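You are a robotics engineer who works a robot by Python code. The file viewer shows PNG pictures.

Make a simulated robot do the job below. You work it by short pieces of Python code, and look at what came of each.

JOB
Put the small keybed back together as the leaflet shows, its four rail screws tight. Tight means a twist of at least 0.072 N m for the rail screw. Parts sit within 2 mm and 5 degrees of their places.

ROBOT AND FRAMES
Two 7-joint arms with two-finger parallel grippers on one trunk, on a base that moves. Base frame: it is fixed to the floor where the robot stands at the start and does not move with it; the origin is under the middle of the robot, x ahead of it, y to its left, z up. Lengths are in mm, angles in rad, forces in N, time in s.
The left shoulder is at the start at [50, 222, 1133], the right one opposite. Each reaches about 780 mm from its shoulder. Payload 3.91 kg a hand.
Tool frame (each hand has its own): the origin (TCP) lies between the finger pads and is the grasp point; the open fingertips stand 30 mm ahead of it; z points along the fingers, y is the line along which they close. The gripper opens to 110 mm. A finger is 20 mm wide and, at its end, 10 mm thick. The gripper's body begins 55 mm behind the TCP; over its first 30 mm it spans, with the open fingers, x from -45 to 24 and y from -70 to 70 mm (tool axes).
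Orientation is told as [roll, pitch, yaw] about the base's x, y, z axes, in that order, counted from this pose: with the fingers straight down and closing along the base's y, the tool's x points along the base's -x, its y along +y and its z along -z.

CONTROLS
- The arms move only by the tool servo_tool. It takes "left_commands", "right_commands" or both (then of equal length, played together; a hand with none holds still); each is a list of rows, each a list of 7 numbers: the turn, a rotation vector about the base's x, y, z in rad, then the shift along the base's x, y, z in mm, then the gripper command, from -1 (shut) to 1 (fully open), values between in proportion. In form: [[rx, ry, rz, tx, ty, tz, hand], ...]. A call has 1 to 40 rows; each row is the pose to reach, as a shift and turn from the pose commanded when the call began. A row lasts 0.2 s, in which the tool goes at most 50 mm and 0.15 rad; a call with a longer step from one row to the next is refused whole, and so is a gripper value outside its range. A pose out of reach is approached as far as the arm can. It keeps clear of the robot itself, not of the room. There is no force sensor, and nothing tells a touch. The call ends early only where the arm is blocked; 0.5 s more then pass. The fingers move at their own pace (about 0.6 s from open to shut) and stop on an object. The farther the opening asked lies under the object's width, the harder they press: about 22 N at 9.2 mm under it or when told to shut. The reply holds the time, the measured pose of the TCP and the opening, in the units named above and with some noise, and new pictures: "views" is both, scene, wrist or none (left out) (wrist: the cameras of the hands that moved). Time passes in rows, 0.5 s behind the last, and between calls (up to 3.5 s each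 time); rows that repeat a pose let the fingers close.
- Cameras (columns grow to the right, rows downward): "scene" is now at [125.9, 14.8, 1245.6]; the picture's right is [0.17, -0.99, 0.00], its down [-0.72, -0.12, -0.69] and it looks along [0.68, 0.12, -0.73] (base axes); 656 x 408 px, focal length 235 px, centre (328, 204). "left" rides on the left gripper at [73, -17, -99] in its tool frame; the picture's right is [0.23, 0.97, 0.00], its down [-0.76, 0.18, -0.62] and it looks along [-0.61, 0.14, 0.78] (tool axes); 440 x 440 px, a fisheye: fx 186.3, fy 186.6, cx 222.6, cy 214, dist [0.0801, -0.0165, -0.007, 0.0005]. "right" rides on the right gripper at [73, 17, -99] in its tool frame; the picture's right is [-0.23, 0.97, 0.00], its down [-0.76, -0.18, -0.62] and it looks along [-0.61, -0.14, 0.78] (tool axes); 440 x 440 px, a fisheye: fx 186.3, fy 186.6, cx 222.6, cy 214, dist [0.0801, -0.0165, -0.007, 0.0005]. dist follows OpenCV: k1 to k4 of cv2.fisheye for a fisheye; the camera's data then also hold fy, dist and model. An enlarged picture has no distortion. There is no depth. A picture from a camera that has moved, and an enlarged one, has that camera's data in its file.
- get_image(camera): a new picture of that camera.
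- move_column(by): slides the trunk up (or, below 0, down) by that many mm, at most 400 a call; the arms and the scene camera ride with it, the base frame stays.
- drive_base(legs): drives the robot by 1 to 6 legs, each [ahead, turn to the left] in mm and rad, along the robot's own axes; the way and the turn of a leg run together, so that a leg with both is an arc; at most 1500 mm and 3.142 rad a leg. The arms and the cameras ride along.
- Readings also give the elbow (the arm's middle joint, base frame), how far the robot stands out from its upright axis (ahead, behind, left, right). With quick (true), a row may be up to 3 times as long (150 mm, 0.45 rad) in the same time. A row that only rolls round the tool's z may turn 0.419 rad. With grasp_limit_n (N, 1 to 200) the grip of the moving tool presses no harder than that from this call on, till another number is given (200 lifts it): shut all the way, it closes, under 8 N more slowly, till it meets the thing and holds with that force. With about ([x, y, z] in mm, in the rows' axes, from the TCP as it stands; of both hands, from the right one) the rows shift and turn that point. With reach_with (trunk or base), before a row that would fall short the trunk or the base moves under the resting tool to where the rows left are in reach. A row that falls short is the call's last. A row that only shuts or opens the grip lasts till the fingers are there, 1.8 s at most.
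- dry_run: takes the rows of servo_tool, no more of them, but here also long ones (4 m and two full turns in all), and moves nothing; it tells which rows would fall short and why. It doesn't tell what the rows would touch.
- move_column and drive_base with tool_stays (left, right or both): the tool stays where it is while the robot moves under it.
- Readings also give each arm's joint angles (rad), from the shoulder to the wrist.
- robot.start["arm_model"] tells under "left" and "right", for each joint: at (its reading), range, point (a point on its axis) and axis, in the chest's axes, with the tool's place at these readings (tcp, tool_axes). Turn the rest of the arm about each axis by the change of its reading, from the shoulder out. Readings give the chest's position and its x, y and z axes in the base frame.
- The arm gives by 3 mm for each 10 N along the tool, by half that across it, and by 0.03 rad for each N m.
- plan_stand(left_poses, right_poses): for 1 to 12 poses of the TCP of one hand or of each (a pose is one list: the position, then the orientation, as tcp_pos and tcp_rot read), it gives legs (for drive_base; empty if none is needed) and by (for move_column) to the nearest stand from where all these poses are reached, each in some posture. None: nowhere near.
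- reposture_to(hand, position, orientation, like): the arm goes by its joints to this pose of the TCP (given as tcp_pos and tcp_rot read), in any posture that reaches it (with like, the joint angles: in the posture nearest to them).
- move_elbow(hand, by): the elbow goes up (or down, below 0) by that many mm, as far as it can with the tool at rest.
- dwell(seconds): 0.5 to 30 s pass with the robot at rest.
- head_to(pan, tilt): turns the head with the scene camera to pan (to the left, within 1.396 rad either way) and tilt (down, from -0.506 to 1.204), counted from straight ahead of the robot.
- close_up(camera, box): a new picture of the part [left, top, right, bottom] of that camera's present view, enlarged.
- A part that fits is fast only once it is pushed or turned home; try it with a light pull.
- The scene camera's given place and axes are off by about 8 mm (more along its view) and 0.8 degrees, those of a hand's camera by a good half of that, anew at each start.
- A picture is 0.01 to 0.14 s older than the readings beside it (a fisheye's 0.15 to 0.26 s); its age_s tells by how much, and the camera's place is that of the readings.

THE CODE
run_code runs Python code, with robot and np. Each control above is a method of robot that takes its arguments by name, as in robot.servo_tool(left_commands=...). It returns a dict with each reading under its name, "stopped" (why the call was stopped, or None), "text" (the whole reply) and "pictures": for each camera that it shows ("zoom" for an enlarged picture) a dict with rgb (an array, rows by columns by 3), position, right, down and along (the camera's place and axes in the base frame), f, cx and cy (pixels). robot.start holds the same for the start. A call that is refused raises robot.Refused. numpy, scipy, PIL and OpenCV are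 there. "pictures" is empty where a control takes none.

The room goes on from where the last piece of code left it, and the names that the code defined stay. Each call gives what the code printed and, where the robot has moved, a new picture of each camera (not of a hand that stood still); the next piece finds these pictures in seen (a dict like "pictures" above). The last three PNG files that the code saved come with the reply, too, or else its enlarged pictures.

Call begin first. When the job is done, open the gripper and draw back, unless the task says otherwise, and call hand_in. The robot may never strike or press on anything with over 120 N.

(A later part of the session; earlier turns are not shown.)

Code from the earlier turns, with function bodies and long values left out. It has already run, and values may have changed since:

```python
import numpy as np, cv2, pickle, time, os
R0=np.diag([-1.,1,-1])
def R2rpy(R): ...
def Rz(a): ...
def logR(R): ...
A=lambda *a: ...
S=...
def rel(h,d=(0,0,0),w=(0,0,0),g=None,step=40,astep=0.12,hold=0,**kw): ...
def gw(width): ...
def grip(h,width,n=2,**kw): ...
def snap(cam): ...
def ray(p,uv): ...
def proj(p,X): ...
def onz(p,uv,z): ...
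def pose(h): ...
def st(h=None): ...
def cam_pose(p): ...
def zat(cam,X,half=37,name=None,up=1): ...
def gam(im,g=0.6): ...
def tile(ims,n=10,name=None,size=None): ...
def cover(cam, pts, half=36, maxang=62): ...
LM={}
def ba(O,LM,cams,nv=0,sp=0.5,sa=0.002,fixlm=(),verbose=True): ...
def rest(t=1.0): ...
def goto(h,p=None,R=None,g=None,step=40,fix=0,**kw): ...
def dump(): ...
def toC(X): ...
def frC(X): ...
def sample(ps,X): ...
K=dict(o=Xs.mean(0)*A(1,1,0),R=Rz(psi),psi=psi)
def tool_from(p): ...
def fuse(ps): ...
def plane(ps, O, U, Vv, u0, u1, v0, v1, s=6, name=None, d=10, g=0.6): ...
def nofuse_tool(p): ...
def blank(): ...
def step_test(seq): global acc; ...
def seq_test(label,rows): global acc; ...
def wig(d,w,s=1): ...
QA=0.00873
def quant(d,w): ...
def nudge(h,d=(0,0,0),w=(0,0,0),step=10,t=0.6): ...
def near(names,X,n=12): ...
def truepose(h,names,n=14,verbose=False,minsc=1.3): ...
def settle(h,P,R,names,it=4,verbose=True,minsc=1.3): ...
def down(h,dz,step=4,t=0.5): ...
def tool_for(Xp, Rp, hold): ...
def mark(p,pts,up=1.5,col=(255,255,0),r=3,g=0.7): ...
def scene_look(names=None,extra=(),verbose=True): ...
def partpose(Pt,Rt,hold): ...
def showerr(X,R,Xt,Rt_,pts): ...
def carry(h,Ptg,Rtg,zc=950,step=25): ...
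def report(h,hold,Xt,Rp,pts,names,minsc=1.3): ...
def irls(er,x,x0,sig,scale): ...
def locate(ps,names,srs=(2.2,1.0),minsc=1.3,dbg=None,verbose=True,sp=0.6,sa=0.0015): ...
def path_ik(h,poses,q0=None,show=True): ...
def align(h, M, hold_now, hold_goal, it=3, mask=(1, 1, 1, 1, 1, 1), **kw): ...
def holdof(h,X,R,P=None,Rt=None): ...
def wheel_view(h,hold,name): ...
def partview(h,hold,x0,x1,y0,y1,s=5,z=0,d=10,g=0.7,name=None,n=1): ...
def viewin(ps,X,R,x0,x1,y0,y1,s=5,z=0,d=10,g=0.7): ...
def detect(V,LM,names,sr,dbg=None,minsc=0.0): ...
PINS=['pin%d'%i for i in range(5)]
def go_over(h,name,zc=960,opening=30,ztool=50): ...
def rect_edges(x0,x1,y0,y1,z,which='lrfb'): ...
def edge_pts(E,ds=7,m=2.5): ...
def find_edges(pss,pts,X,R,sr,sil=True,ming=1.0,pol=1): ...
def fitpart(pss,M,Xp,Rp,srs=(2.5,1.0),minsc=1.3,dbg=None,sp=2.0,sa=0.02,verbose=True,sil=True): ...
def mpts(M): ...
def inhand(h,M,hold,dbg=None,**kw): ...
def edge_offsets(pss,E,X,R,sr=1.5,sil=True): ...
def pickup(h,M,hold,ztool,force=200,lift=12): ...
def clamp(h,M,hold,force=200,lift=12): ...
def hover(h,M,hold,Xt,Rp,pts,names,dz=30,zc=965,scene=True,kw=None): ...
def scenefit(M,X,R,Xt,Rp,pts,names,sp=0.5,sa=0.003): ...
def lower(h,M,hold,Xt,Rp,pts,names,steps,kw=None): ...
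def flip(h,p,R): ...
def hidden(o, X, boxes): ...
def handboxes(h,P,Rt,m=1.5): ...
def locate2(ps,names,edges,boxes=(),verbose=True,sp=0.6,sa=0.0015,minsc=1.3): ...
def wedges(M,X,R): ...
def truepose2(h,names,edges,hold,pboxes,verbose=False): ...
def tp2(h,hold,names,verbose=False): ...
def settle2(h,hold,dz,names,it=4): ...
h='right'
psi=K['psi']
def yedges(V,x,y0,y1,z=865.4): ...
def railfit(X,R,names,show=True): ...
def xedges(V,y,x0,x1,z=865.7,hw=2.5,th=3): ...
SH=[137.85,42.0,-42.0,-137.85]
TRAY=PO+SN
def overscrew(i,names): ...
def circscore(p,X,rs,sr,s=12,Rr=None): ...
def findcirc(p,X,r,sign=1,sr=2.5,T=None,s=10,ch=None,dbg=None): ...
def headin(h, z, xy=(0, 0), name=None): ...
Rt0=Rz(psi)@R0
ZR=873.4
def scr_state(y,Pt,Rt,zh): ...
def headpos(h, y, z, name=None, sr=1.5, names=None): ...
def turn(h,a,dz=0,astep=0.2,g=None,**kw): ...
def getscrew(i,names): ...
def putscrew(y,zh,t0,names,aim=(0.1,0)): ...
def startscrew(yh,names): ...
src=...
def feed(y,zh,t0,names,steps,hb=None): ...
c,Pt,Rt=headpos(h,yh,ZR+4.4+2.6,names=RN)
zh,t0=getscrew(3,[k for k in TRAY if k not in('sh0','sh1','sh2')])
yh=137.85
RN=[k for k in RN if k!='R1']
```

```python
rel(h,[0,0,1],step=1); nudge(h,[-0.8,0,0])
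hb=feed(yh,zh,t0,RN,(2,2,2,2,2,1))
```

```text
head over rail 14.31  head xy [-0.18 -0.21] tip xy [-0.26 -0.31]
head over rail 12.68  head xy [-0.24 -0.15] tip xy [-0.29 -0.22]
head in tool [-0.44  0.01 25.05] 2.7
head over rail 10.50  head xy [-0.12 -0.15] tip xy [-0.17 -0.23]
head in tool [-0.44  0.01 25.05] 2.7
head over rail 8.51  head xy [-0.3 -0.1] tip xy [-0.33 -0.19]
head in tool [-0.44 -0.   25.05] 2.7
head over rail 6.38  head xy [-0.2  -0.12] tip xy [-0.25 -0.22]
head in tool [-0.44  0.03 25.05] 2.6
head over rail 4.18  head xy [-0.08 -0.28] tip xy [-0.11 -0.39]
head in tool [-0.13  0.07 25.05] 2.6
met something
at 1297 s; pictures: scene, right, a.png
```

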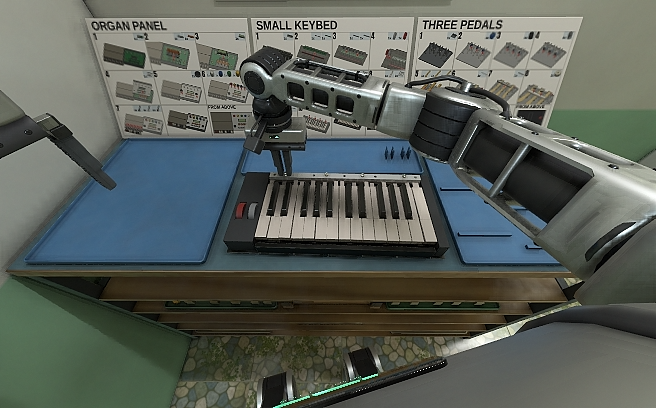

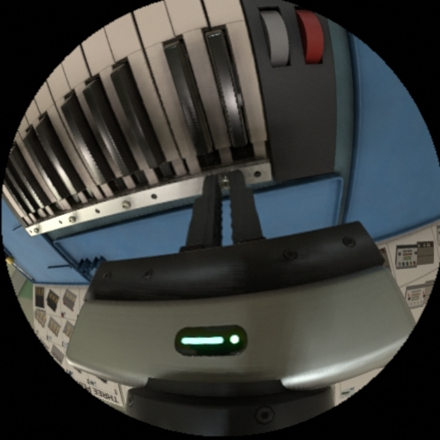

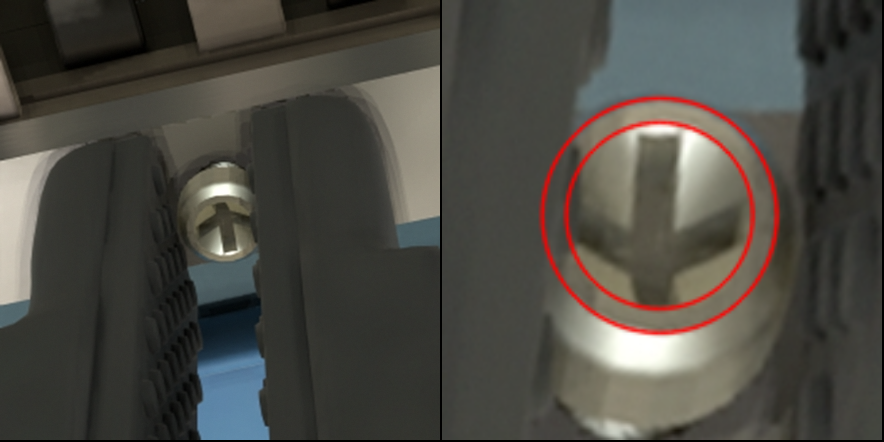

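```python
c,Pt,Rt=headpos(h,yh,ZR+4.4+3.5,names=RN)
down(h,1,step=1)
c,Pt,Rt=headpos(h,yh,ZR+4.4+2.6,names=RN); print(toC(Pt).round(2))
if c[2]-4.4-ZR>2.75:
    down(h,1,step=1); c,Pt,Rt=headpos(h,yh,ZR+4.4+2.4,names=RN); print(toC(Pt).round(2))
startscrew(yh,RN); st(h)
dbg=[]; Pt,Rt,ps=truepose(h,PINS,minsc=1.5); O=detect([ps],LM,RN,1.5,dbg,1.5)
print([(o[1],(toC(onz(o[2],o[3],LM[o[1]]['X'][2]))-toC(LM[o[1]]['X'])).round(2)) for o in O])
```

```text
head top [ -0.56 137.93 881.64] gap 3.84 [0.42, 0.42] 2.6 2.1 | wrist only [ -0.01 137.59 881.3 ] scene only [ -0.65 138.25 881.3 ]
head top [  0.01 137.92 879.75] gap 1.95 [0.1, 0.1] 2.6 2.1 | wrist only [ -0.27 137.92 880.4 ] scene only [ -0.75 137.78 880.4 ]
[ -0.75 138.04 906.6 ]
head top [  0.44 137.9  879.21] gap 1.41 [0.01, 0.01] 3.2 3.1 | wrist only [  0.01 137.98 880.  ] scene only [ -0.36 137.66 880.  ]
right [509.7 110.7 916.4] [ 0.001 -0.002 -0.037] w 16.2 q [ 1.34  0.13 -1.33  1.13  1.27 -1.66  1.24] elb [ 385. -152. 1088.]
[('R0', array([0.91, 0.24, 0.  ])), ('R2', array([0.48, 0.26, 0.  ])), ('R4', array([0.25, 0.36, 0.  ])), ('R6', array([0.07, 0.22, 0.  ])), ('R8', array([-0.3,  0.8,  0. ])), ('pin0', array([ 0.03, -0.02,  0.  ])), ('pin1', array([-0.  ,  0.01,  0.  ])), ('pin2', array([-0.04,  0.02,  0.  ])), ('pin3', array([-0.  , -0.01,  0.  ])), ('pin4', array([ 0.04, -0.07,  0.  ]))]
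at 1305 s; pictures: scene, right, a.png
```

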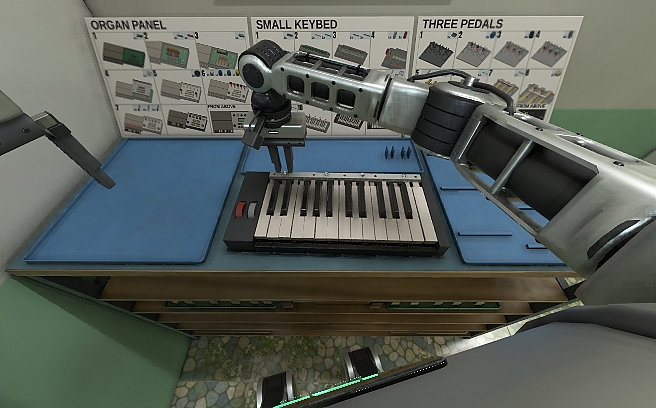

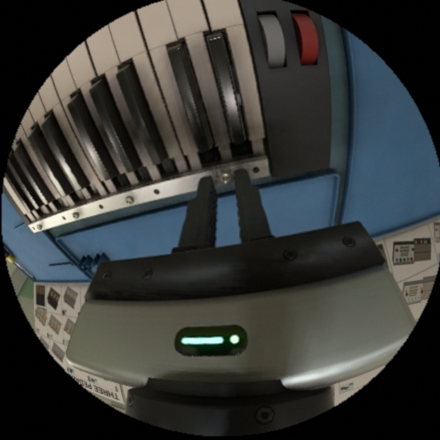

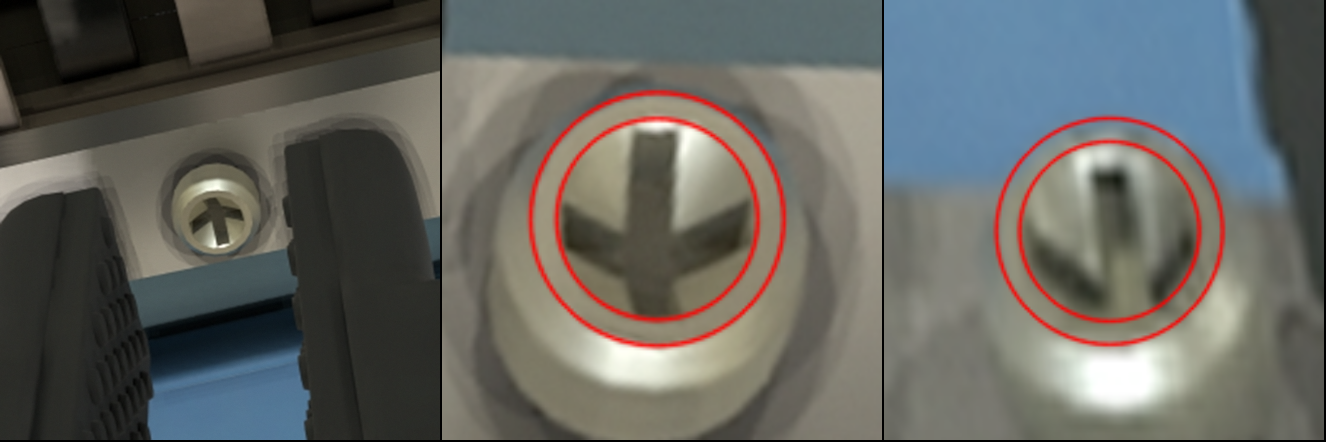

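```python
RH=['R0','R2','R4','R6','R8']; VR=[]
rel(h,[0,0,10],step=5)
for x,y in [(0,137),(40,60),(-20,-20),(30,-130)]:
    goto(h,frC(A(x,y,925)),Rt0,g=gw(50),step=20); rest(0.6)
    V=cover(h,[LM[k]['X'] for k in RH if abs(toC(LM[k]['X'])[1]-y-15)<175],half=37,maxang=62); locate(V,PINS,minsc=1.5); VR.append(V)
for i,y in enumerate(SH): LM['S%d'%i]=dict(X=frC(A(0,y,879.8)),r=3.62,sign=2)
SS=['S0','S1','S2','S3']
for V in VR: V+=[]
O=detect(VR,LM,PINS+RH+SS,1.5,None,1.5)
for V in VR:
    for q in V: q.pop('corr',None)
e,Wc=ba(O,LM,[],nv=len(VR),sp=0.7,sa=0.002,fixlm=PINS)
for k in RH+SS: print(k,toC(LM[k]['X']).round(2),sum(o[1]==k for o in O))
RN=RH+PINS; dump()
yh=-42.0; goto(h,frC(A(0,yh,920)),Rt0,g=gw(16),step=20); rest(0.5)
Pt,Rt,ps=settle(h,frC(A(0.1,yh,913)),Rt0,RN,minsc=1.5); down(h,8,step=2); Pt,Rt,ps=truepose(h,RN,minsc=1.5); print(toC(Pt))
pss=scene_look(RH,extra=[frC(A(-10,yh+d,876)) for d in(-20,20)]); s_=zat('scene',frC(A(-10,yh,878)),half=18); s_['corr']=pss[0]['corr']; print(toC(cam_pose(s_)[0]))
plane([s_],frC(A(toC(Pt)[0]-10,yh,0)),-K['R'][:,1],A(0,0,1),-24,24,864,892,24,'a.png',1,0.8);
```

```text
locate right n 4 good 4 med 0.05 d [ 0.   0.4 -0.1  0.9  0.  -0.5]
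locate right n 4 good 4 med 0.02 d [ 0.3  0.6  0.6  1.1 -0.4 -0.2]
locate right n 4 good 4 med 0.11 d [ 0.3  0.  -0.8  1.4  0.1  0.5]
locate right n 3 good 3 med 0.06 d [ 1.1  0.7 -0.8  0.4 -0.8 -0.6]
n 42 median 0.031 p90 0.102 per view [0.04, 0.03, 0.03, 0.02]
R0 [  0.26 164.6  873.2 ] 3
R2 [  0.33  71.6  873.38] 3
R4 [  0.41  -0.35 873.35] 4
R6 [  0.45 -72.22 873.41] 2
R8 [   0.58 -165.31  873.22] 2
S0 [  0.09 137.89 880.06] 3
S1 [  0.02  41.98 879.89] 3
S2 [ -0.02 -41.91 879.97] 4
S3 [   0.01 -137.9   879.93] 3
 err [1.63 1.13 5.71] [-5.6 -3.  -0.2]
 err [ 0.92  0.18 -0.12] [-4.7 -3.   0. ]
 err [-0.15  0.12 -0.09] [-4.4 -2.8  0. ]
[  0.045 -40.881 905.649]
locate scene n 5 good 5 med 0.06 d [ 0.1  0.2  0.1  0.2 -0.5  0.3]
[-392.619   23.413 1263.528]
at 1320 s; pictures: scene, right, a.png
```

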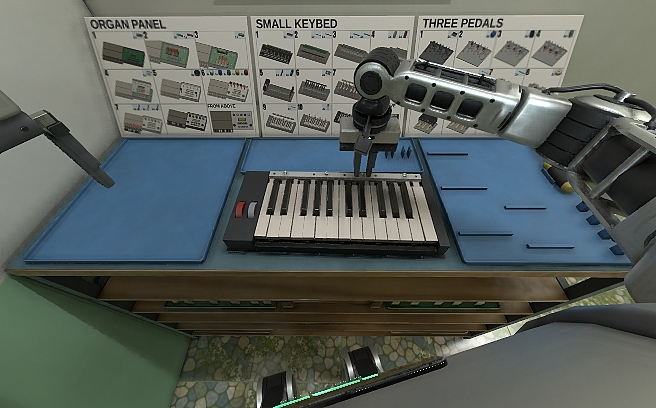

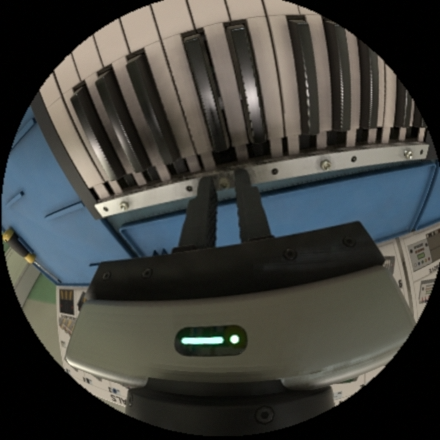

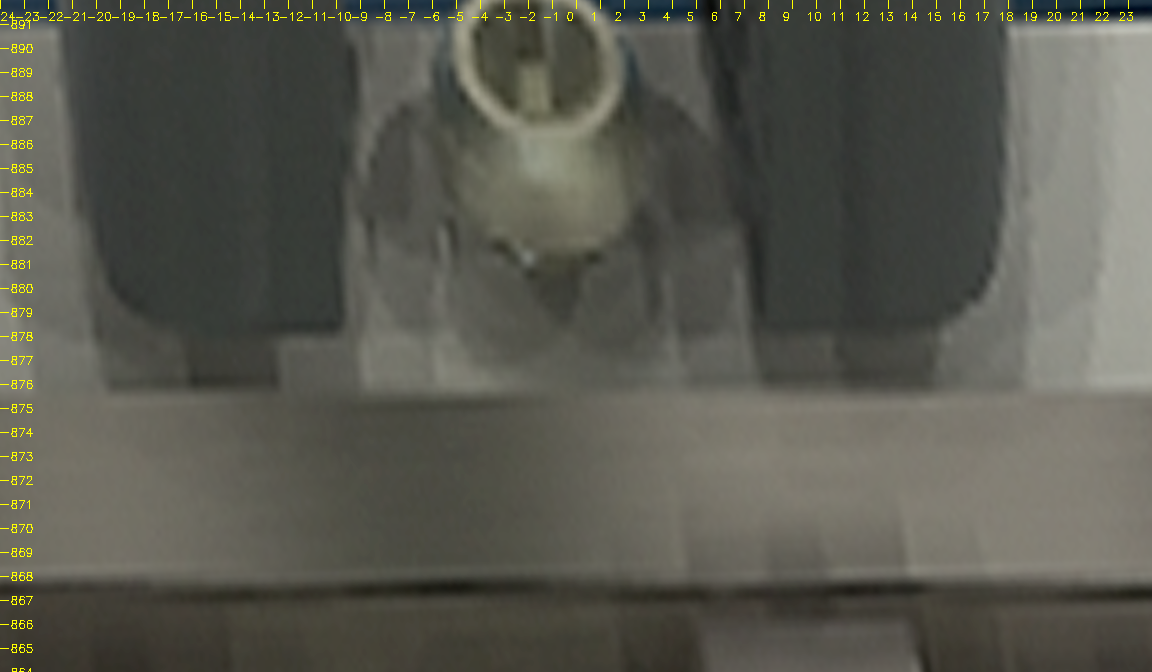

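```python
src='''
def crossim(h,z=None,n=200):
    # the head as the hand's camera sees it, laid flat in tool axes (up = away from the camera)
    p=snap(h); P,Rt=tool_from(p); z=S.get('zt',24.5) if z is None else z; X=P+Rt@A(0,0,z); q=zat(h,X,half=20); P,Rt=tool_from(q); X=P+Rt@A(0,0,z)
    Y,sc,d=circscore(q,X,(2.88,3.62),1.8,Rr=Rt@R0.T); Rr=Rt@R0.T; g=np.linspace(-5,5,n)
    im=gam(sample(q,Y-g[:,None,None]*Rr[:,0]-g[None,:,None]*Rr[:,1]),0.7).copy(); t=Rt.T@(Y-P)
    return im,t,sc
def label(im,s): im=im.copy(); cv2.putText(im,s,(2,12),0,0.42,(255,255,0),1); return im
def yawof(h): return R2rpy(pose(h)[1])[2]
'''
open('/workdir/lib33.py','w').write(src); exec(src)
turn(h,np.pi); st(h)
Rb=Rz(psi+np.pi)@R0
Pt,Rt,ps=settle(h,frC(A(0,yh,903.6)),Rb,RN,minsc=1.5); S['zt']=Pt[2]-879.9
ims=[]; im,t,sc=crossim(h); ims.append(label(im,'open %s'%t[:2].round(2)))
grip(h,0,n=3,grasp_limit_n=10); rest(0.5); im,t,sc=crossim(h); ims.append(label(im,'shut %s'%t[:2].round(2)))
for k in range(4):
    turn(h,-3*np.pi/8); im,t,sc=crossim(h); ims.append(label(im,'%d %s'%(k,t[:2].round(2))))
    Pt,Rt,ps=truepose(h,RN,minsc=1.5); print((toC(Pt)-A(0,yh,0)).round(2),R2rpy(Rt).round(4),S[h+'_width'],S[h+'_joint angles'][6])
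tile(ims,6,'a.png');
```

```text
right [504.1 -68.9 905.3] [-0.003 -0.001  3.111] w 16.1 q [ 1.35  0.73 -1.45  1.65  1.41 -1.56 -1.96] elb [ 372. -326. 1101.]
 err [0.22 0.25 2.19] [3.8 1.6 7.1]
 err [0.17 0.18 0.01] [ 3.7  2.5 -2.7]
few landmarks 2 2
[ -0.19   0.11 903.05] [-0.003 -0.001  1.922] 8.4 -0.766
[ -0.26   0.14 903.34] [-0.006 -0.001  0.744] 8.4 0.407
[  0.02   0.28 903.3 ] [-0.006 -0.001 -0.432] 8.4 1.567
few landmarks 2 2
[  0.16   0.13 902.83] [-0.002 -0.004 -1.613] 8.4 2.735
at 1335 s; pictures: scene, right, a.png
```

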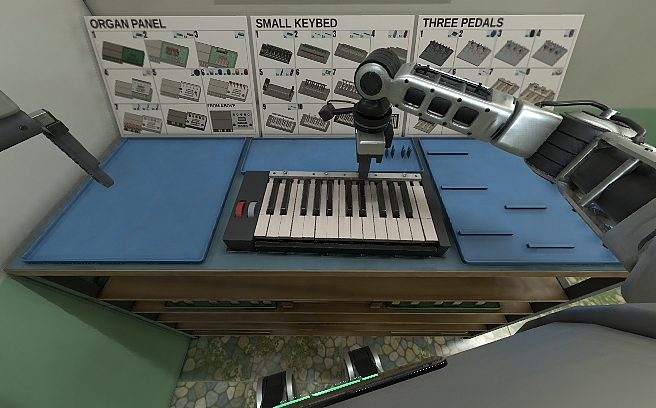

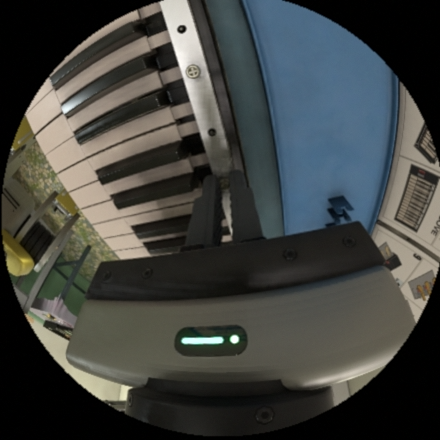

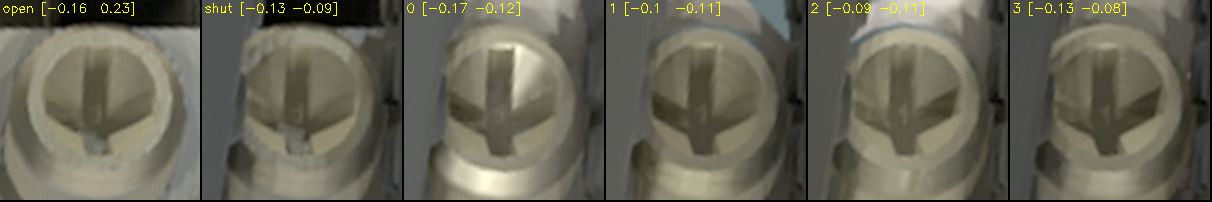

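```python
src='''
def headz(h,y,names,z0=879.0):
    # height of the head's top from the hand's camera alone, the screw being on its axis
    Pt,Rt,ps=truepose(h,names,minsc=1.5); X=frC(A(0,y,z0)); q=zat(h,X,half=20); q['corr']=ps[0]['corr']
    Y,sc,d=circscore(q,X,(2.88,3.62),1.6); o,dr=ray(q,proj(q,Y)); a=(X-o)[:2]; t=a@dr[:2]/(dr[:2]@dr[:2]); return (o+dr*t)[2],Pt,Rt
def stroke(y,F,names,ims,ztcp=903.4,parts=4,first=False,total=3*np.pi/2):
    if not first:
        grip(h,16); turn(h,3*np.pi/2,astep=0.3)
    Rb=Rz(psi+np.pi)@R0
    Pt,Rt,ps=settle(h,frC(A(0,y,ztcp)),Rb,names,minsc=1.5,verbose=False); z,Pt,Rt=headz(h,y,names); S['zt']=Pt[2]-z
    print('gap %.2f'%(z-4.4-ZR),'tcp',(toC(Pt)-A(0,y,0)).round(2))
    grip(h,0,n=3,grasp_limit_n=F); rest(0.5); im,t,sc=crossim(h); ims.append(label(im,'gap %.2f F%d'%(z-4.4-ZR,F)))
    for k in range(parts):
        turn(h,-total/parts); im,t,sc=crossim(h); ims.append(label(im,'%d %s'%(k,t[:2].round(2))))
'''
open('/workdir/lib34.py','w').write(src); exec(src)
ims=[]
for i in range(3): stroke(yh,10,RN+['S0','S1','S3'],ims)
tile(ims,5,'a.png'); st(h)
```

```text
gap 1.58 tcp [ -0.52   0.31 903.36]
gap 1.03 tcp [  0.06  -0.32 903.76]
gap 0.45 tcp [ -0.34   0.14 903.16]
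right [503.9 -70.2 903.1] [-0.008  0.006 -1.604] w 7.8 q [ 1.15  0.69 -1.18  1.64  1.26 -1.7   2.72] elb [ 362. -319. 1060.]
at 1385 s; pictures: scene, a.png
```

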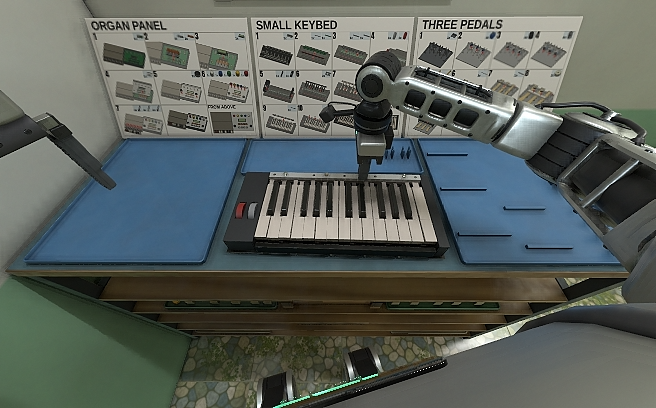

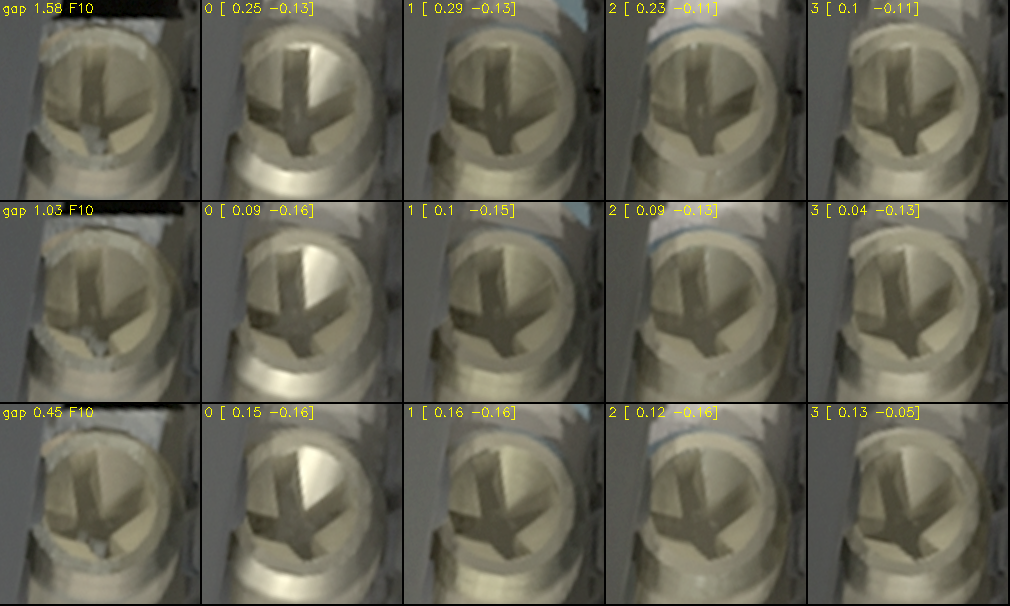

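```python
ims=[]
stroke(yh,10,RN+['S0','S1','S3'],ims,ztcp=903.2,parts=9)
tile(ims,5,'a.png'); st(h)
```

```text
gap -0.07 tcp [ -0.58  -0.06 903.61]
right [504.2 -69.2 902.9] [-0.004 -0.007 -1.602] w 7.6 q [ 1.16  0.68 -1.19  1.64  1.26 -1.7   2.72] elb [ 365. -316. 1063.]
at 1405 s; pictures: scene, a.png
```

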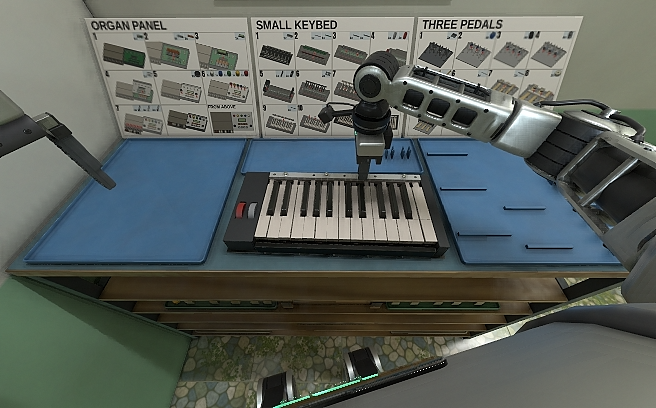

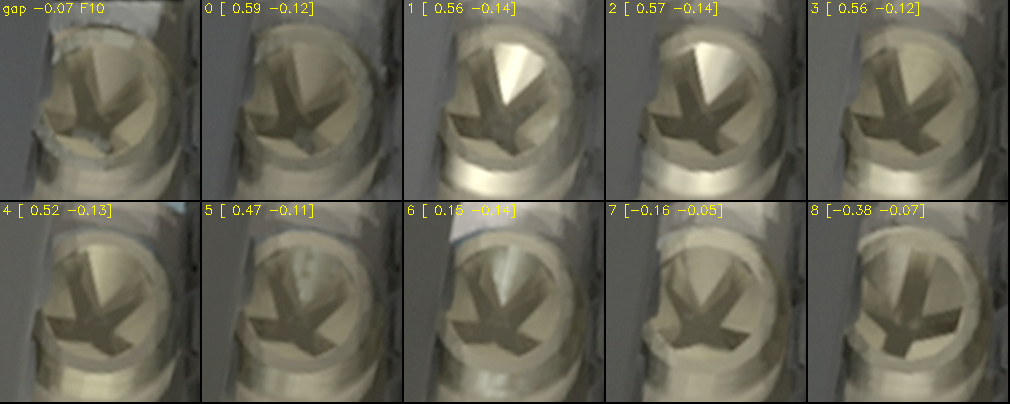

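```python
RA=RN+['S0','S1','S3']
def yawmeas(h,names,n=1):
    out=[]
    for i in range(n):
        Pt,Rt,ps=truepose(h,names,minsc=1.5); out.append(logR(Rt@Rt0.T)[2]*1e3)
    return np.mean(out)
def q7(): return S[h+'_joint angles'][6]
grip(h,16); turn(h,np.pi/2,astep=0.3); Pt,Rt,ps=settle(h,frC(A(0,yh,903.3)),Rt0,RA,minsc=1.5); S['zt']=Pt[2]-877.3
ims=[]; DA=48*QA
for F in (0,10,0,10):
    turn(h,DA)
    if F: grip(h,0,n=3,grasp_limit_n=F)
    rel(h,[0,0,0],[0,0,-DA],astep=0.07); a=(yawof(h)-psi)*1e3; qa=q7(); y1=yawmeas(h,RA); rest(1.0); y2=yawmeas(h,RA); qb=q7()
    grip(h,16); rest(0.5); y3=yawmeas(h,RA); print(F,'reading %.1f'%a,'yaw %.2f %.2f open %.2f'%(y1,y2,y3),'q7',qa,qb,q7())
    ims.append(crossim(h)[0])
tile(ims,5,'a.png');
```

```text
err [-0.54  0.72  0.21] [-1.8 -6.6  4.7]
 err [-0.25 -0.49  0.07] [-1.7  3.1  4.3]
few landmarks 6 1
0 reading -2.4 yaw 3.03 1.75 open 1.64 q7 1.171 1.169 1.169
few landmarks 4 2
10 reading 10.6 yaw 11.97 7.68 open 7.71 q7 1.159 1.161 1.161
few landmarks 9 3
0 reading 3.6 yaw 7.71 4.37 open 4.42 q7 1.169 1.166 1.166
few landmarks 3 3
10 reading 9.6 yaw 9.70 7.21 open 7.46 q7 1.164 1.166 1.164
at 1433 s; pictures: scene, right, a.png
```

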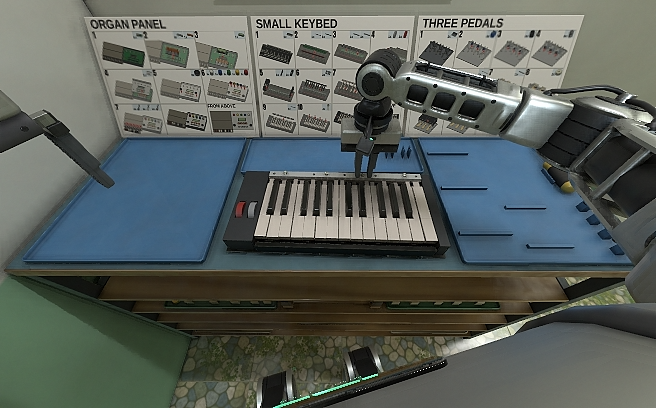

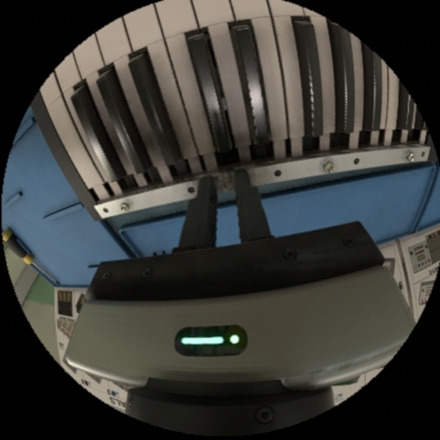

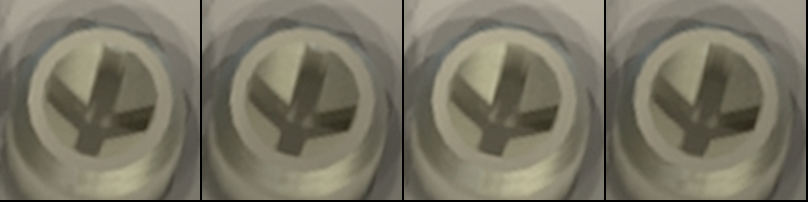

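```python
def pushtest(y,F,names,n=10):
    grip(h,16); Pt,Rt,ps=settle(h,frC(A(0,y,904.2)),Rt0,names,minsc=1.5,verbose=False)
    grip(h,0,n=3,grasp_limit_n=F); rest(0.5); Pt,Rt,ps=truepose(h,names,minsc=1.5); z0=Pt[2]; print('start',(toC(Pt)-A(0,y,0)).round(2),S[h+'_width'])
    for k in range(1,n+1):
        down(h,1,step=1); Pt,Rt,ps=truepose(h,names,minsc=1.5); s=z0-Pt[2]
        print(k,'sunk %.2f'%s,'force %.1f N'%((k-s)/0.3),(toC(Pt)-A(0,y,0)).round(2),(logR(Rt@Rt0.T)*1e3).round(1),S[h+'_width'])
        if s>1.3: break
    rel(h,[0,0,round(k-s)],step=1); grip(h,16); rest(0.5); Pt,Rt,ps=truepose(h,names,minsc=1.5); print('after',(toC(Pt)-A(0,y,0)).round(2))
pushtest(yh,10,RA); blank()
```

```text
start [  0.52   0.21 904.36] 8.0
1 sunk 0.13 force 2.9 N [  0.54   0.22 904.23] [-2.6 -3.7  1.9] 8.0
2 sunk 0.64 force 4.5 N [  0.56   0.22 903.73] [-2.6 -3.2  1.8] 8.0
3 sunk 0.85 force 7.2 N [  0.55   0.22 903.51] [-2.5 -3.5  1.9] 8.0
4 sunk 1.00 force 10.0 N [  0.52   0.2  903.36] [-2.5 -4.7  1.7] 8.0
5 sunk 1.15 force 12.8 N [  0.53   0.2  903.21] [-2.3 -5.   1.6] 8.0
6 sunk 1.57 force 14.8 N [  0.52   0.18 902.79] [-2.2 -6.2  1.7] 7.9
after [  0.61   0.17 902.82]
at 1447 s; pictures: scene
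```

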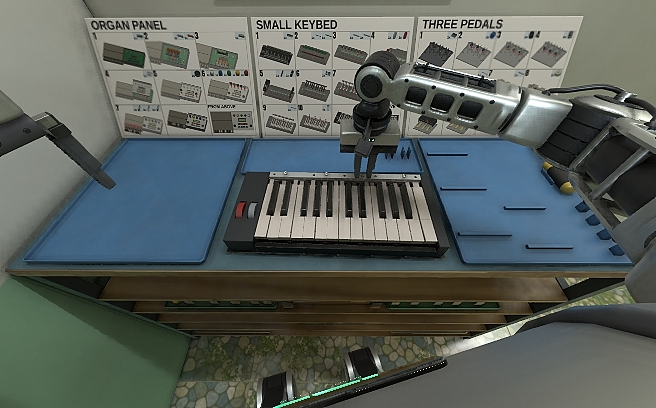

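```python
Pt,Rt,ps=settle(h,frC(A(0,yh,903.6)),Rt0,RA,minsc=1.5); S['zt']=Pt[2]-877.3
ims=[label(crossim(h)[0],'before')]; DA=72*QA
for F in (0,200,0,200,0,200,0):
    turn(h,DA)
    if F: grip(h,0,n=3,grasp_limit_n=F)
    rel(h,[0,0,0],[0,0,-DA],astep=0.07); qa=q7(); rest(0.8); qb=q7(); y2=yawmeas(h,RA); w_=S[h+'_width']
    grip(h,16); rest(0.5); Pt,Rt,ps=truepose(h,RA,minsc=1.5); print(F,'yaw %.2f open %.2f'%(y2,logR(Rt@Rt0.T)[2]*1e3),'q7',qa,qb,q7(),w_,(toC(Pt)-A(0,yh,0)).round(2))
    if F: ims.append(label(crossim(h)[0],'after'))
tile(ims,5,'a.png');
```

```text
err [ 0.62  0.15 -0.79] [-2.9 -2.2  2.2]
 err [0.64 0.21 0.28] [-3.2 -2.5  2. ]
0 yaw 4.51 open 4.58 q7 1.173 1.173 1.173 15.9 [  0.59   0.26 903.1 ]
200 yaw 5.81 open 6.29 q7 1.169 1.169 1.169 7.5 [  0.59   0.12 902.98]
0 yaw 5.39 open 5.44 q7 1.173 1.171 1.171 16.4 [  0.74   0.26 903.24]
200 yaw 0.06 open -0.29 q7 1.176 1.178 1.175 7.8 [  0.56   0.13 903.12]
0 yaw 7.00 open 7.32 q7 1.168 1.166 1.166 15.9 [  0.96   0.42 903.35]
200 yaw 1.74 open 2.22 q7 1.176 1.178 1.178 7.5 [  0.69   0.17 902.86]
0 yaw 7.13 open 7.14 q7 1.173 1.171 1.171 16.3 [  0.56   0.26 902.95]
at 1492 s; pictures: scene, a.png
```

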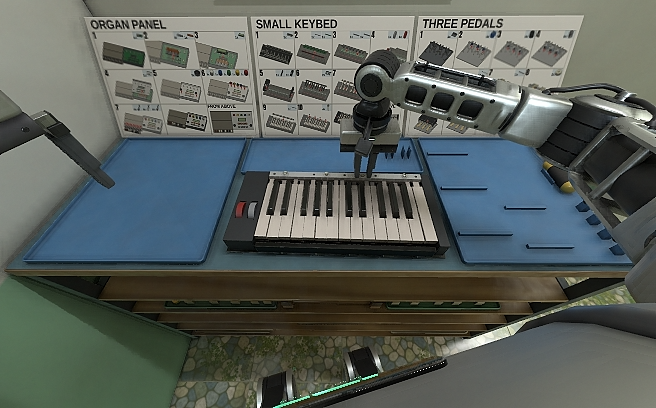

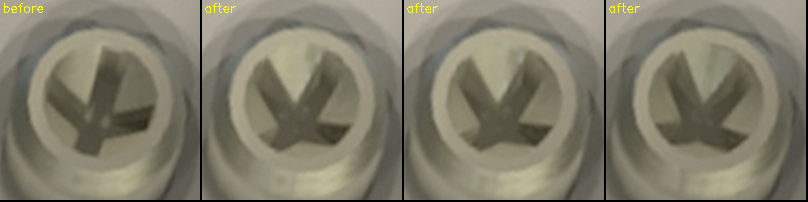

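```python
def pushtest(y,F,names,n=7,stp=2,z=904.8):
    grip(h,16); Pt,Rt,ps=settle(h,frC(A(0,y,z)),Rt0,names,minsc=1.5,verbose=False)
    grip(h,0,n=3,grasp_limit_n=F); rest(0.5); Pt,Rt,ps=truepose(h,names,minsc=1.5); z0=Pt[2]; print('start',(toC(Pt)-A(0,y,0)).round(2),S[h+'_width'])
    for k in range(stp,stp*n+1,stp):
        down(h,stp,step=2); Pt,Rt,ps=truepose(h,names,minsc=1.5); s=z0-Pt[2]
        print(k,'sunk %.2f'%s,'force %.1f N'%((k-s)/0.3),(toC(Pt)-A(0,y,0)).round(2),(logR(Rt@Rt0.T)*1e3).round(1),S[h+'_width'])
        if Pt[2]<903.1: break
    rel(h,[0,0,round(k-s)],step=2); rest(0.5); Pt,Rt,ps=truepose(h,names,minsc=1.5); print('unloaded',(toC(Pt)-A(0,y,0)).round(2))
    grip(h,16); rest(0.5); Pt,Rt,ps=truepose(h,names,minsc=1.5); print('after',(toC(Pt)-A(0,y,0)).round(2))
pushtest(yh,200,RA,n=6); blank()
```

```text
start [  0.33   0.14 904.31] 7.3
2 sunk 0.75 force 4.2 N [  0.35   0.08 903.56] [ 4.  -5.8 -1. ] 7.3
4 sunk 0.85 force 10.5 N [  0.36   0.08 903.46] [ 4.  -6.1 -1. ] 7.3
6 sunk 1.20 force 16.0 N [  0.42   0.09 903.1 ] [ 4.1 -6.6 -1.3] 7.3
8 sunk 1.24 force 22.5 N [  0.42   0.09 903.06] [ 4.1 -6.5 -1.4] 7.3
unloaded [  0.48  -0.01 903.08]
after [  0.53  -0.43 903.05]
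at 1504 s; pictures: scene
```

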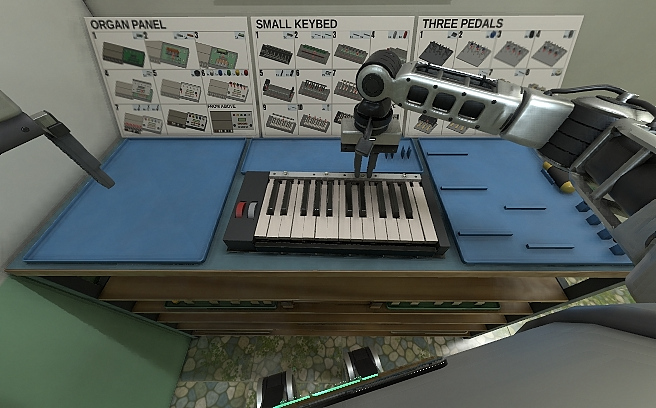

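```python
LM['S2']['X']=frC(A(0,-42,877.3))
rel(h,[0,0,12],step=3); yh=42.0; RA=RN+['S0','S2','S3']
goto(h,frC(A(0,yh,916)),Rt0,step=20); rest(0.5); settle(h,frC(A(0,yh,916)),Rt0,RA,minsc=1.5,it=2,verbose=False); down(h,11,step=2)
turn(h,np.pi,astep=0.3); ims=[]; stroke(yh,10,RA,ims,ztcp=904.3,first=True,parts=3); tile(ims,5,'a.png')
grip(h,16); turn(h,np.pi/2,astep=0.3)
def pushtest(y,F,names,steps,z,ztop):
    grip(h,16); Pt,Rt,ps=settle(h,frC(A(0,y,z)),Rt0,names,minsc=1.5,verbose=False)
    grip(h,0,n=3,grasp_limit_n=F); rest(0.5); Pt,Rt,ps=truepose(h,names,minsc=1.5); z0=Pt[2]; S['zt']=z0-ztop; t0=crossim(h)[1]; print('start',(toC(Pt)-A(0,y,0)).round(2),S[h+'_width'],t0.round(2))
    k=0
    for stp in steps:
        k+=stp; down(h,stp,step=2); Pt,Rt,ps=truepose(h,names,minsc=1.5); s=z0-Pt[2]; t=crossim(h)[1]
        print(k,'sunk %.2f'%s,'slid %.2f'%((t0[0]-t[0])/0.57),'force %.1f N'%((k-s)/0.3),(toC(Pt)-A(0,y,0)).round(2),(logR(Rt@Rt0.T)*1e3).round(1),S[h+'_width'])
        if Pt[2]<903.7: break
    rel(h,[0,0,round(k-s)],step=2); rest(0.5); Pt,Rt,ps=truepose(h,names,minsc=1.5); print('unloaded',(toC(Pt)-A(0,y,0)).round(2),crossim(h)[1].round(2))
    grip(h,16); rest(0.5); Pt,Rt,ps=truepose(h,names,minsc=1.5); print('after',(toC(Pt)-A(0,y,0)).round(2))
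z,_,_=headz(h,yh,RA); print(z)
pushtest(yh,10,RA,[1]*8,905.8,z)
```

```text
gap 2.21 tcp [ -0.17   0.14 904.85]
879.5527805013724
start [  0.01   0.03 905.8 ] 8.1 [-0.11 -0.13 26.24]
1 sunk -0.00 slid 0.02 force 3.3 N [ -0.01   0.03 905.8 ] [0.3 4.1 2.1] 8.1
2 sunk 0.05 slid 0.05 force 6.5 N [ -0.     0.01 905.74] [0.7 3.8 2.2] 8.1
3 sunk 0.18 slid 0.15 force 9.4 N [ -0.03   0.01 905.62] [0.9 3.1 2.1] 8.1
4 sunk 0.34 slid 0.26 force 12.2 N [ -0.02   0.01 905.46] [1.2 2.9 2.2] 8.1
5 sunk 0.62 slid 0.51 force 14.6 N [ -0.06   0.04 905.18] [0.8 1.1 1.8] 8.1
6 sunk 0.80 slid 0.66 force 17.3 N [ -0.01   0.07 905.  ] [0.8 0.9 2. ] 8.2
7 sunk 0.98 slid 0.82 force 20.1 N [ -0.04   0.03 904.81] [1.4 0.2 1.8] 8.0
8 sunk 1.01 slid 0.84 force 23.3 N [ -0.08   0.03 904.78] [ 1.5 -1.   1.7] 8.0
unloaded [  0.01   0.03 904.79] [-0.58 -0.25 26.24]
after [ -0.    -0.02 904.88]
at 1542 s; pictures: scene, right, a.png
```

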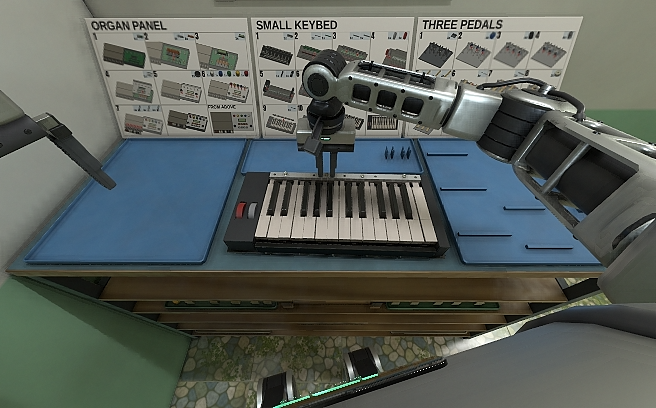

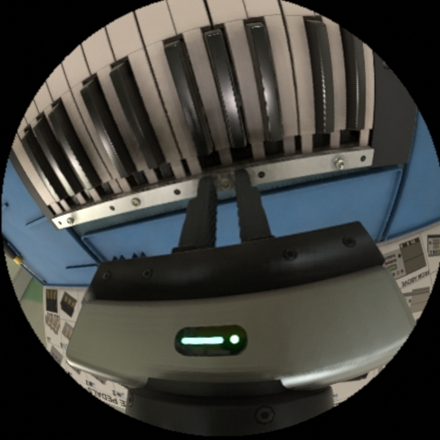

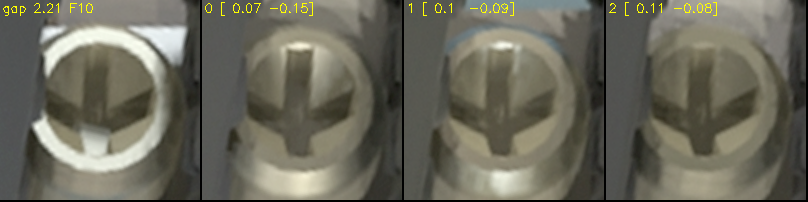

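```python
src='''
def rundown(y,names,name):
    turn(h,np.pi,astep=0.3); ims=[]; first=True
    for i in range(7):
        if not first: grip(h,16); turn(h,3*np.pi/2,astep=0.3)
        first=False; Rb=Rz(psi+np.pi)@R0
        z,Pt,Rt=headz(h,y,names,z0=878.6); zt=max(903.5,z+24.6)
        Pt,Rt,ps=settle(h,frC(A(0,y,zt)),Rb,names,minsc=1.5,verbose=False); S['zt']=Pt[2]-z; last=z<877.62
        print('top %.2f'%z,'tcp',(toC(Pt)-A(0,y,0)).round(2),'last' if last else '')
        grip(h,0,n=3,grasp_limit_n=200 if last else 10); rest(0.5); n=7 if last else 1
        ims.append(label(crossim(h)[0],'top %.2f'%z))
        for k in range(n):
            turn(h,-3*np.pi/2/n); ims.append(label(crossim(h)[0],'%d/%d'%(k+1,n)))
        if last: break
    grip(h,16); turn(h,np.pi/2,astep=0.3); z,Pt,Rt=headz(h,y,names,z0=877.5); S['zt']=Pt[2]-z; ims.append(label(crossim(h)[0],'end %.2f'%z)); print('end top %.2f'%z)
    tile(ims,8,name,size=160); return z
def toscrew(y,names):
    rel(h,[0,0,12],step=3); goto(h,frC(A(0,y,916)),Rt0,g=gw(16),step=20); rest(0.5)
    settle(h,frC(A(0,y,916)),Rt0,names,minsc=1.5,it=2,verbose=False); down(h,11,step=2)
'''
open('/workdir/lib35.py','w').write(src); exec(src)
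z=rundown(yh,RA,'a.png'); st(h)
```

```text
top 879.41 tcp [  0.13   0.08 903.5 ] 
top 878.78 tcp [  0.15  -0.59 903.02] 
top 878.24 tcp [  0.07  -0.21 903.44] 
top 877.67 tcp [  0.32  -0.03 903.27] 
top 877.26 tcp [  0.49  -0.27 903.52] last
end top 877.34
right [507.1  14.1 904. ] [-0.001 -0.002 -0.032] w 16.8 q [ 1.3   0.45 -1.36  1.46  1.32 -1.63  1.25] elb [ 391. -249. 1080.]
at 1617 s; pictures: scene, a.png
```

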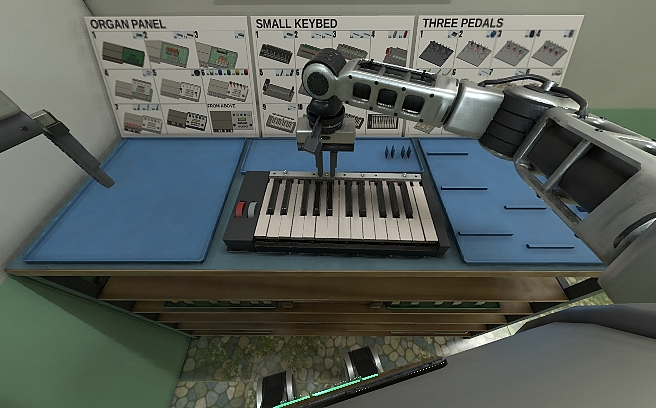

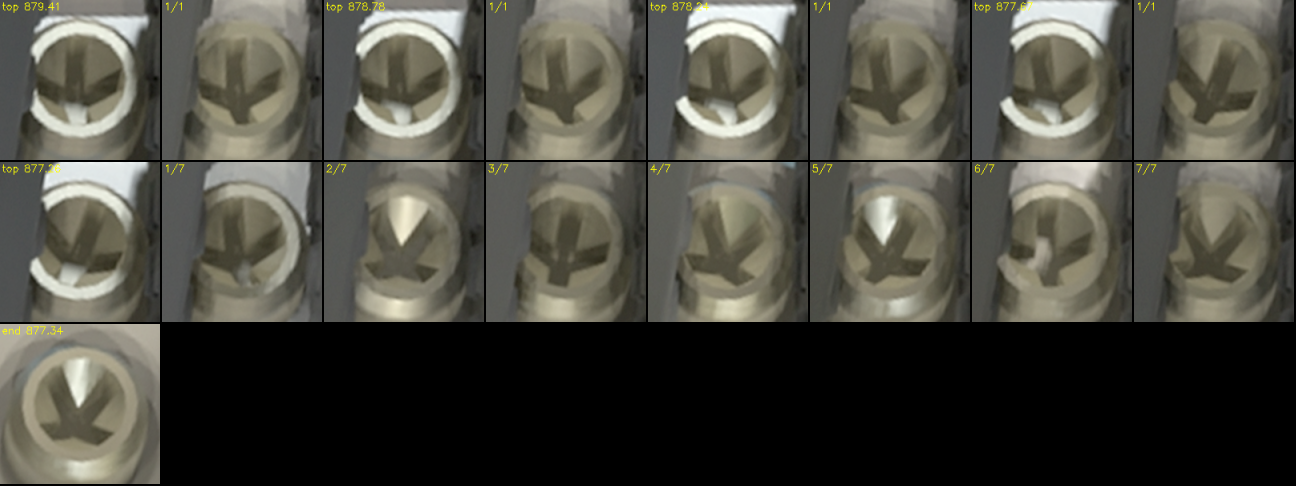

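```python
LM['S1']['X']=frC(A(0,42,877.3)); yh=-137.85; RA=RN+['S0','S1','S2']
toscrew(yh,RA); z=rundown(yh,RA,'a.png'); st(h); LM['S3']['X']=frC(A(0,yh,877.3))
```

```text
top 880.23 tcp [  0.47  -0.12 904.87] 
top 879.52 tcp [  0.11   0.26 904.04] 
top 879.04 tcp [  0.3    0.22 903.91] 
top 878.47 tcp [  0.32   0.32 903.85] 
top 877.86 tcp [ -0.41   0.17 903.88] 
top 877.38 tcp [  0.13   0.08 904.04] last
end top 877.25
right [ 501.1 -166.5  904.7] [-0.001  0.    -0.033] w 16.2 q [ 1.21  0.99 -1.29  1.76  1.37 -1.58  1.01] elb [ 326. -394. 1093.]
at 1714 s; pictures: scene, right, a.png
```

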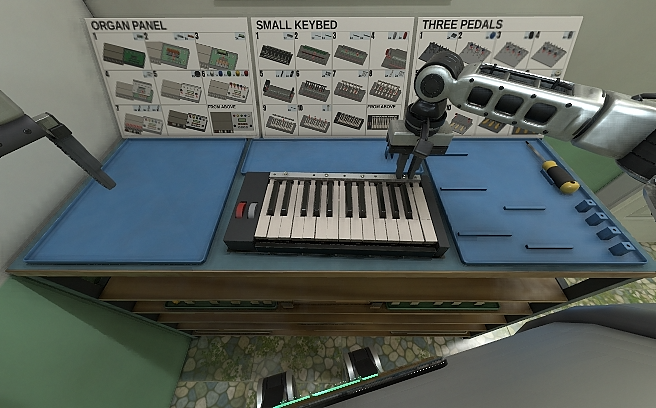

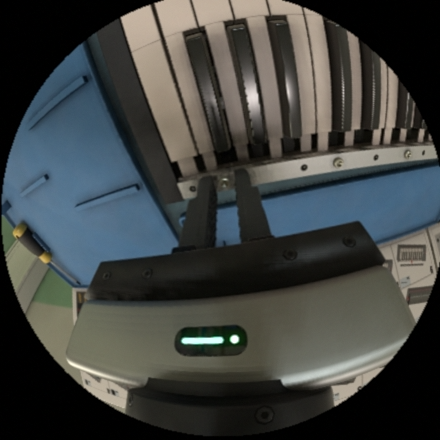

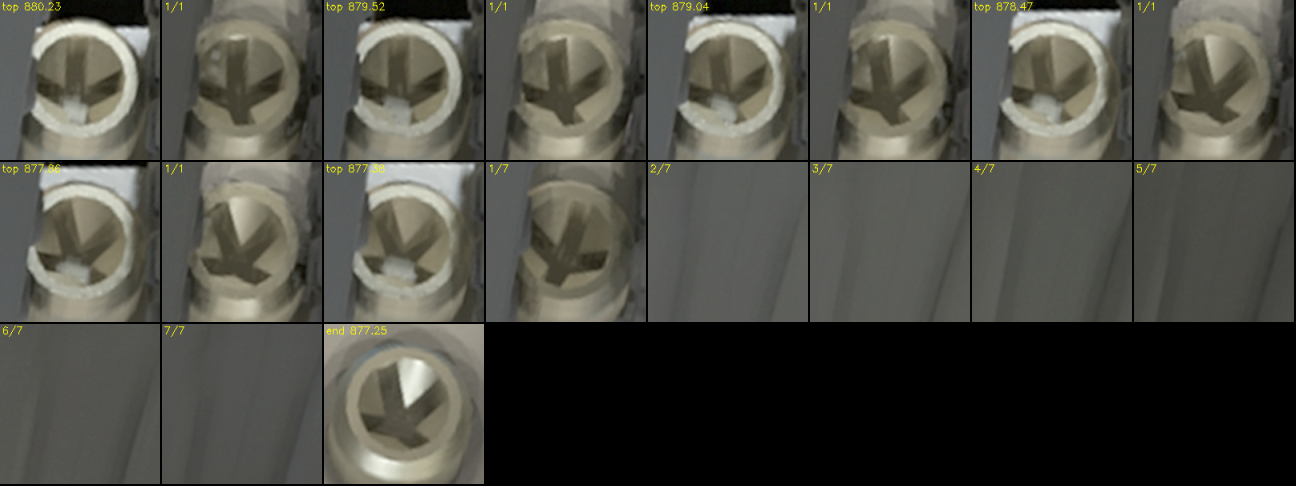

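```python
src='''
def finish(y,names,name,ims=None):
    ims=[] if ims is None else ims
    Pt,Rt,ps=settle(h,frC(A(0,y,903.3)),Rt0,names,minsc=1.5,verbose=False); S['zt']=Pt[2]-877.3; ims.append(label(crossim(h)[0],'%d before'%y))
    turn(h,np.pi*2/3,astep=0.3); Pt,Rt,ps=settle(h,frC(A(0,y,903.2)),Rz(psi+np.pi*2/3)@R0,names,minsc=1.5,verbose=False); print('tcp',(toC(Pt)-A(0,y,0)).round(2))
    if Pt[2]>903.65: down(h,1)
    grip(h,0,n=3,grasp_limit_n=200); rest(0.5); down(h,1,step=1); ims.append(label(crossim(h)[0],'shut')); W_=[S[h+'_width']]
    for k in range(4):
        turn(h,-np.pi/6,astep=0.12); ims.append(label(crossim(h)[0],'%d w%.1f'%(k,S[h+'_width']))); W_.append(S[h+'_width'])
        if S[h+'_width']<6.5: print('riding up'); turn(h,-np.pi/6*(3-k),g=gw(16)); break
    rel(h,[0,0,1],step=1); grip(h,16); rest(0.5); z,Pt,Rt=headz(h,y,names,z0=877.4); S['zt']=Pt[2]-z; ims.append(label(crossim(h)[0],'end %.2f'%z)); print('end top %.2f'%z,W_)
    tile(ims,7,name,size=170); return ims
'''
open('/workdir/lib36.py','w').write(src); exec(src)
finish(yh,RA,'a.png'); pss=scene_look(RH)
```

```text
few landmarks 2 2
tcp [  0.38   0.25 903.35]
end top 877.25 [7.9, 7.8, 7.6, 7.5, 7.6]
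locate scene n 5 good 5 med 0.07 d [-0.1  0.2  0.3  0.1 -0.4  0.4]
at 1729 s; pictures: scene, a.png
```

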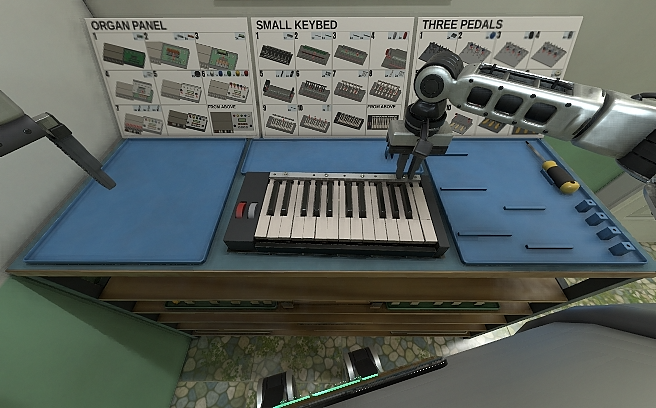

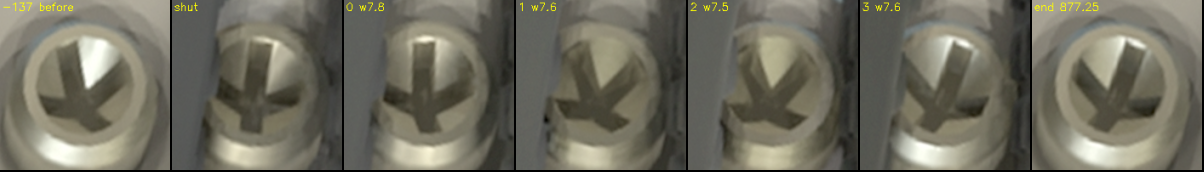

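```python
src='''
def rundown(y,names,name):
    turn(h,np.pi,astep=0.3); ims=[]
    for i in range(7):
        Rb=Rz(psi+np.pi)@R0
        z,Pt,Rt=headz(h,y,names,z0=878.6); zt=max(903.3,z+24.4)
        Pt,Rt,ps=settle(h,frC(A(0,y,zt)),Rb,names,minsc=1.5,verbose=False); S['zt']=Pt[2]-z
        print('top %.2f'%z,'tcp',(toC(Pt)-A(0,y,0)).round(2))
        grip(h,0,n=3,grasp_limit_n=10); rest(0.5)
        ims.append(label(crossim(h)[0],'top %.2f'%z)); turn(h,-3*np.pi/2); ims.append(label(crossim(h)[0],'w%.1f'%S[h+'_width']))
        grip(h,16)
        if z<877.8: break
        turn(h,3*np.pi/2,astep=0.3)
    turn(h,np.pi/2,astep=0.3); z,Pt,Rt=headz(h,y,names,z0=877.5); S['zt']=Pt[2]-z; ims.append(label(crossim(h)[0],'end %.2f'%z)); print('end top %.2f'%z)
    tile(ims,8,name,size=160); return z
'''
open('/workdir/lib37.py','w').write(src); exec(src)
yh=137.85; RA=RN+['S1','S2','S3']
toscrew(yh,RA); z=rundown(yh,RA,'b.png'); st(h)
if z<877.6: finish(yh,RA,'a.png')
LM['S0']['X']=frC(A(0,yh,877.3))
```

```text
top 879.93 tcp [  0.21   0.15 903.92]
top 879.36 tcp [ -0.51  -0.27 903.8 ]
top 878.72 tcp [  0.31  -0.11 903.45]
top 878.19 tcp [ -0.28   0.08 903.06]
top 877.64 tcp [ -0.05  -0.35 903.52]
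end top 877.19
right [510.1 109.8 904. ] [ 0.002  0.    -0.037] w 15.8 q [ 1.35  0.13 -1.4   1.12  1.32 -1.6   1.24] elb [ 392. -154. 1089.]
tcp [  0.32  -0.35 903.53]
end top 877.12 [7.4, 7.3, 7.3, 7.7, 8.2]
at 1823 s; pictures: scene, right, b.png, a.png
```

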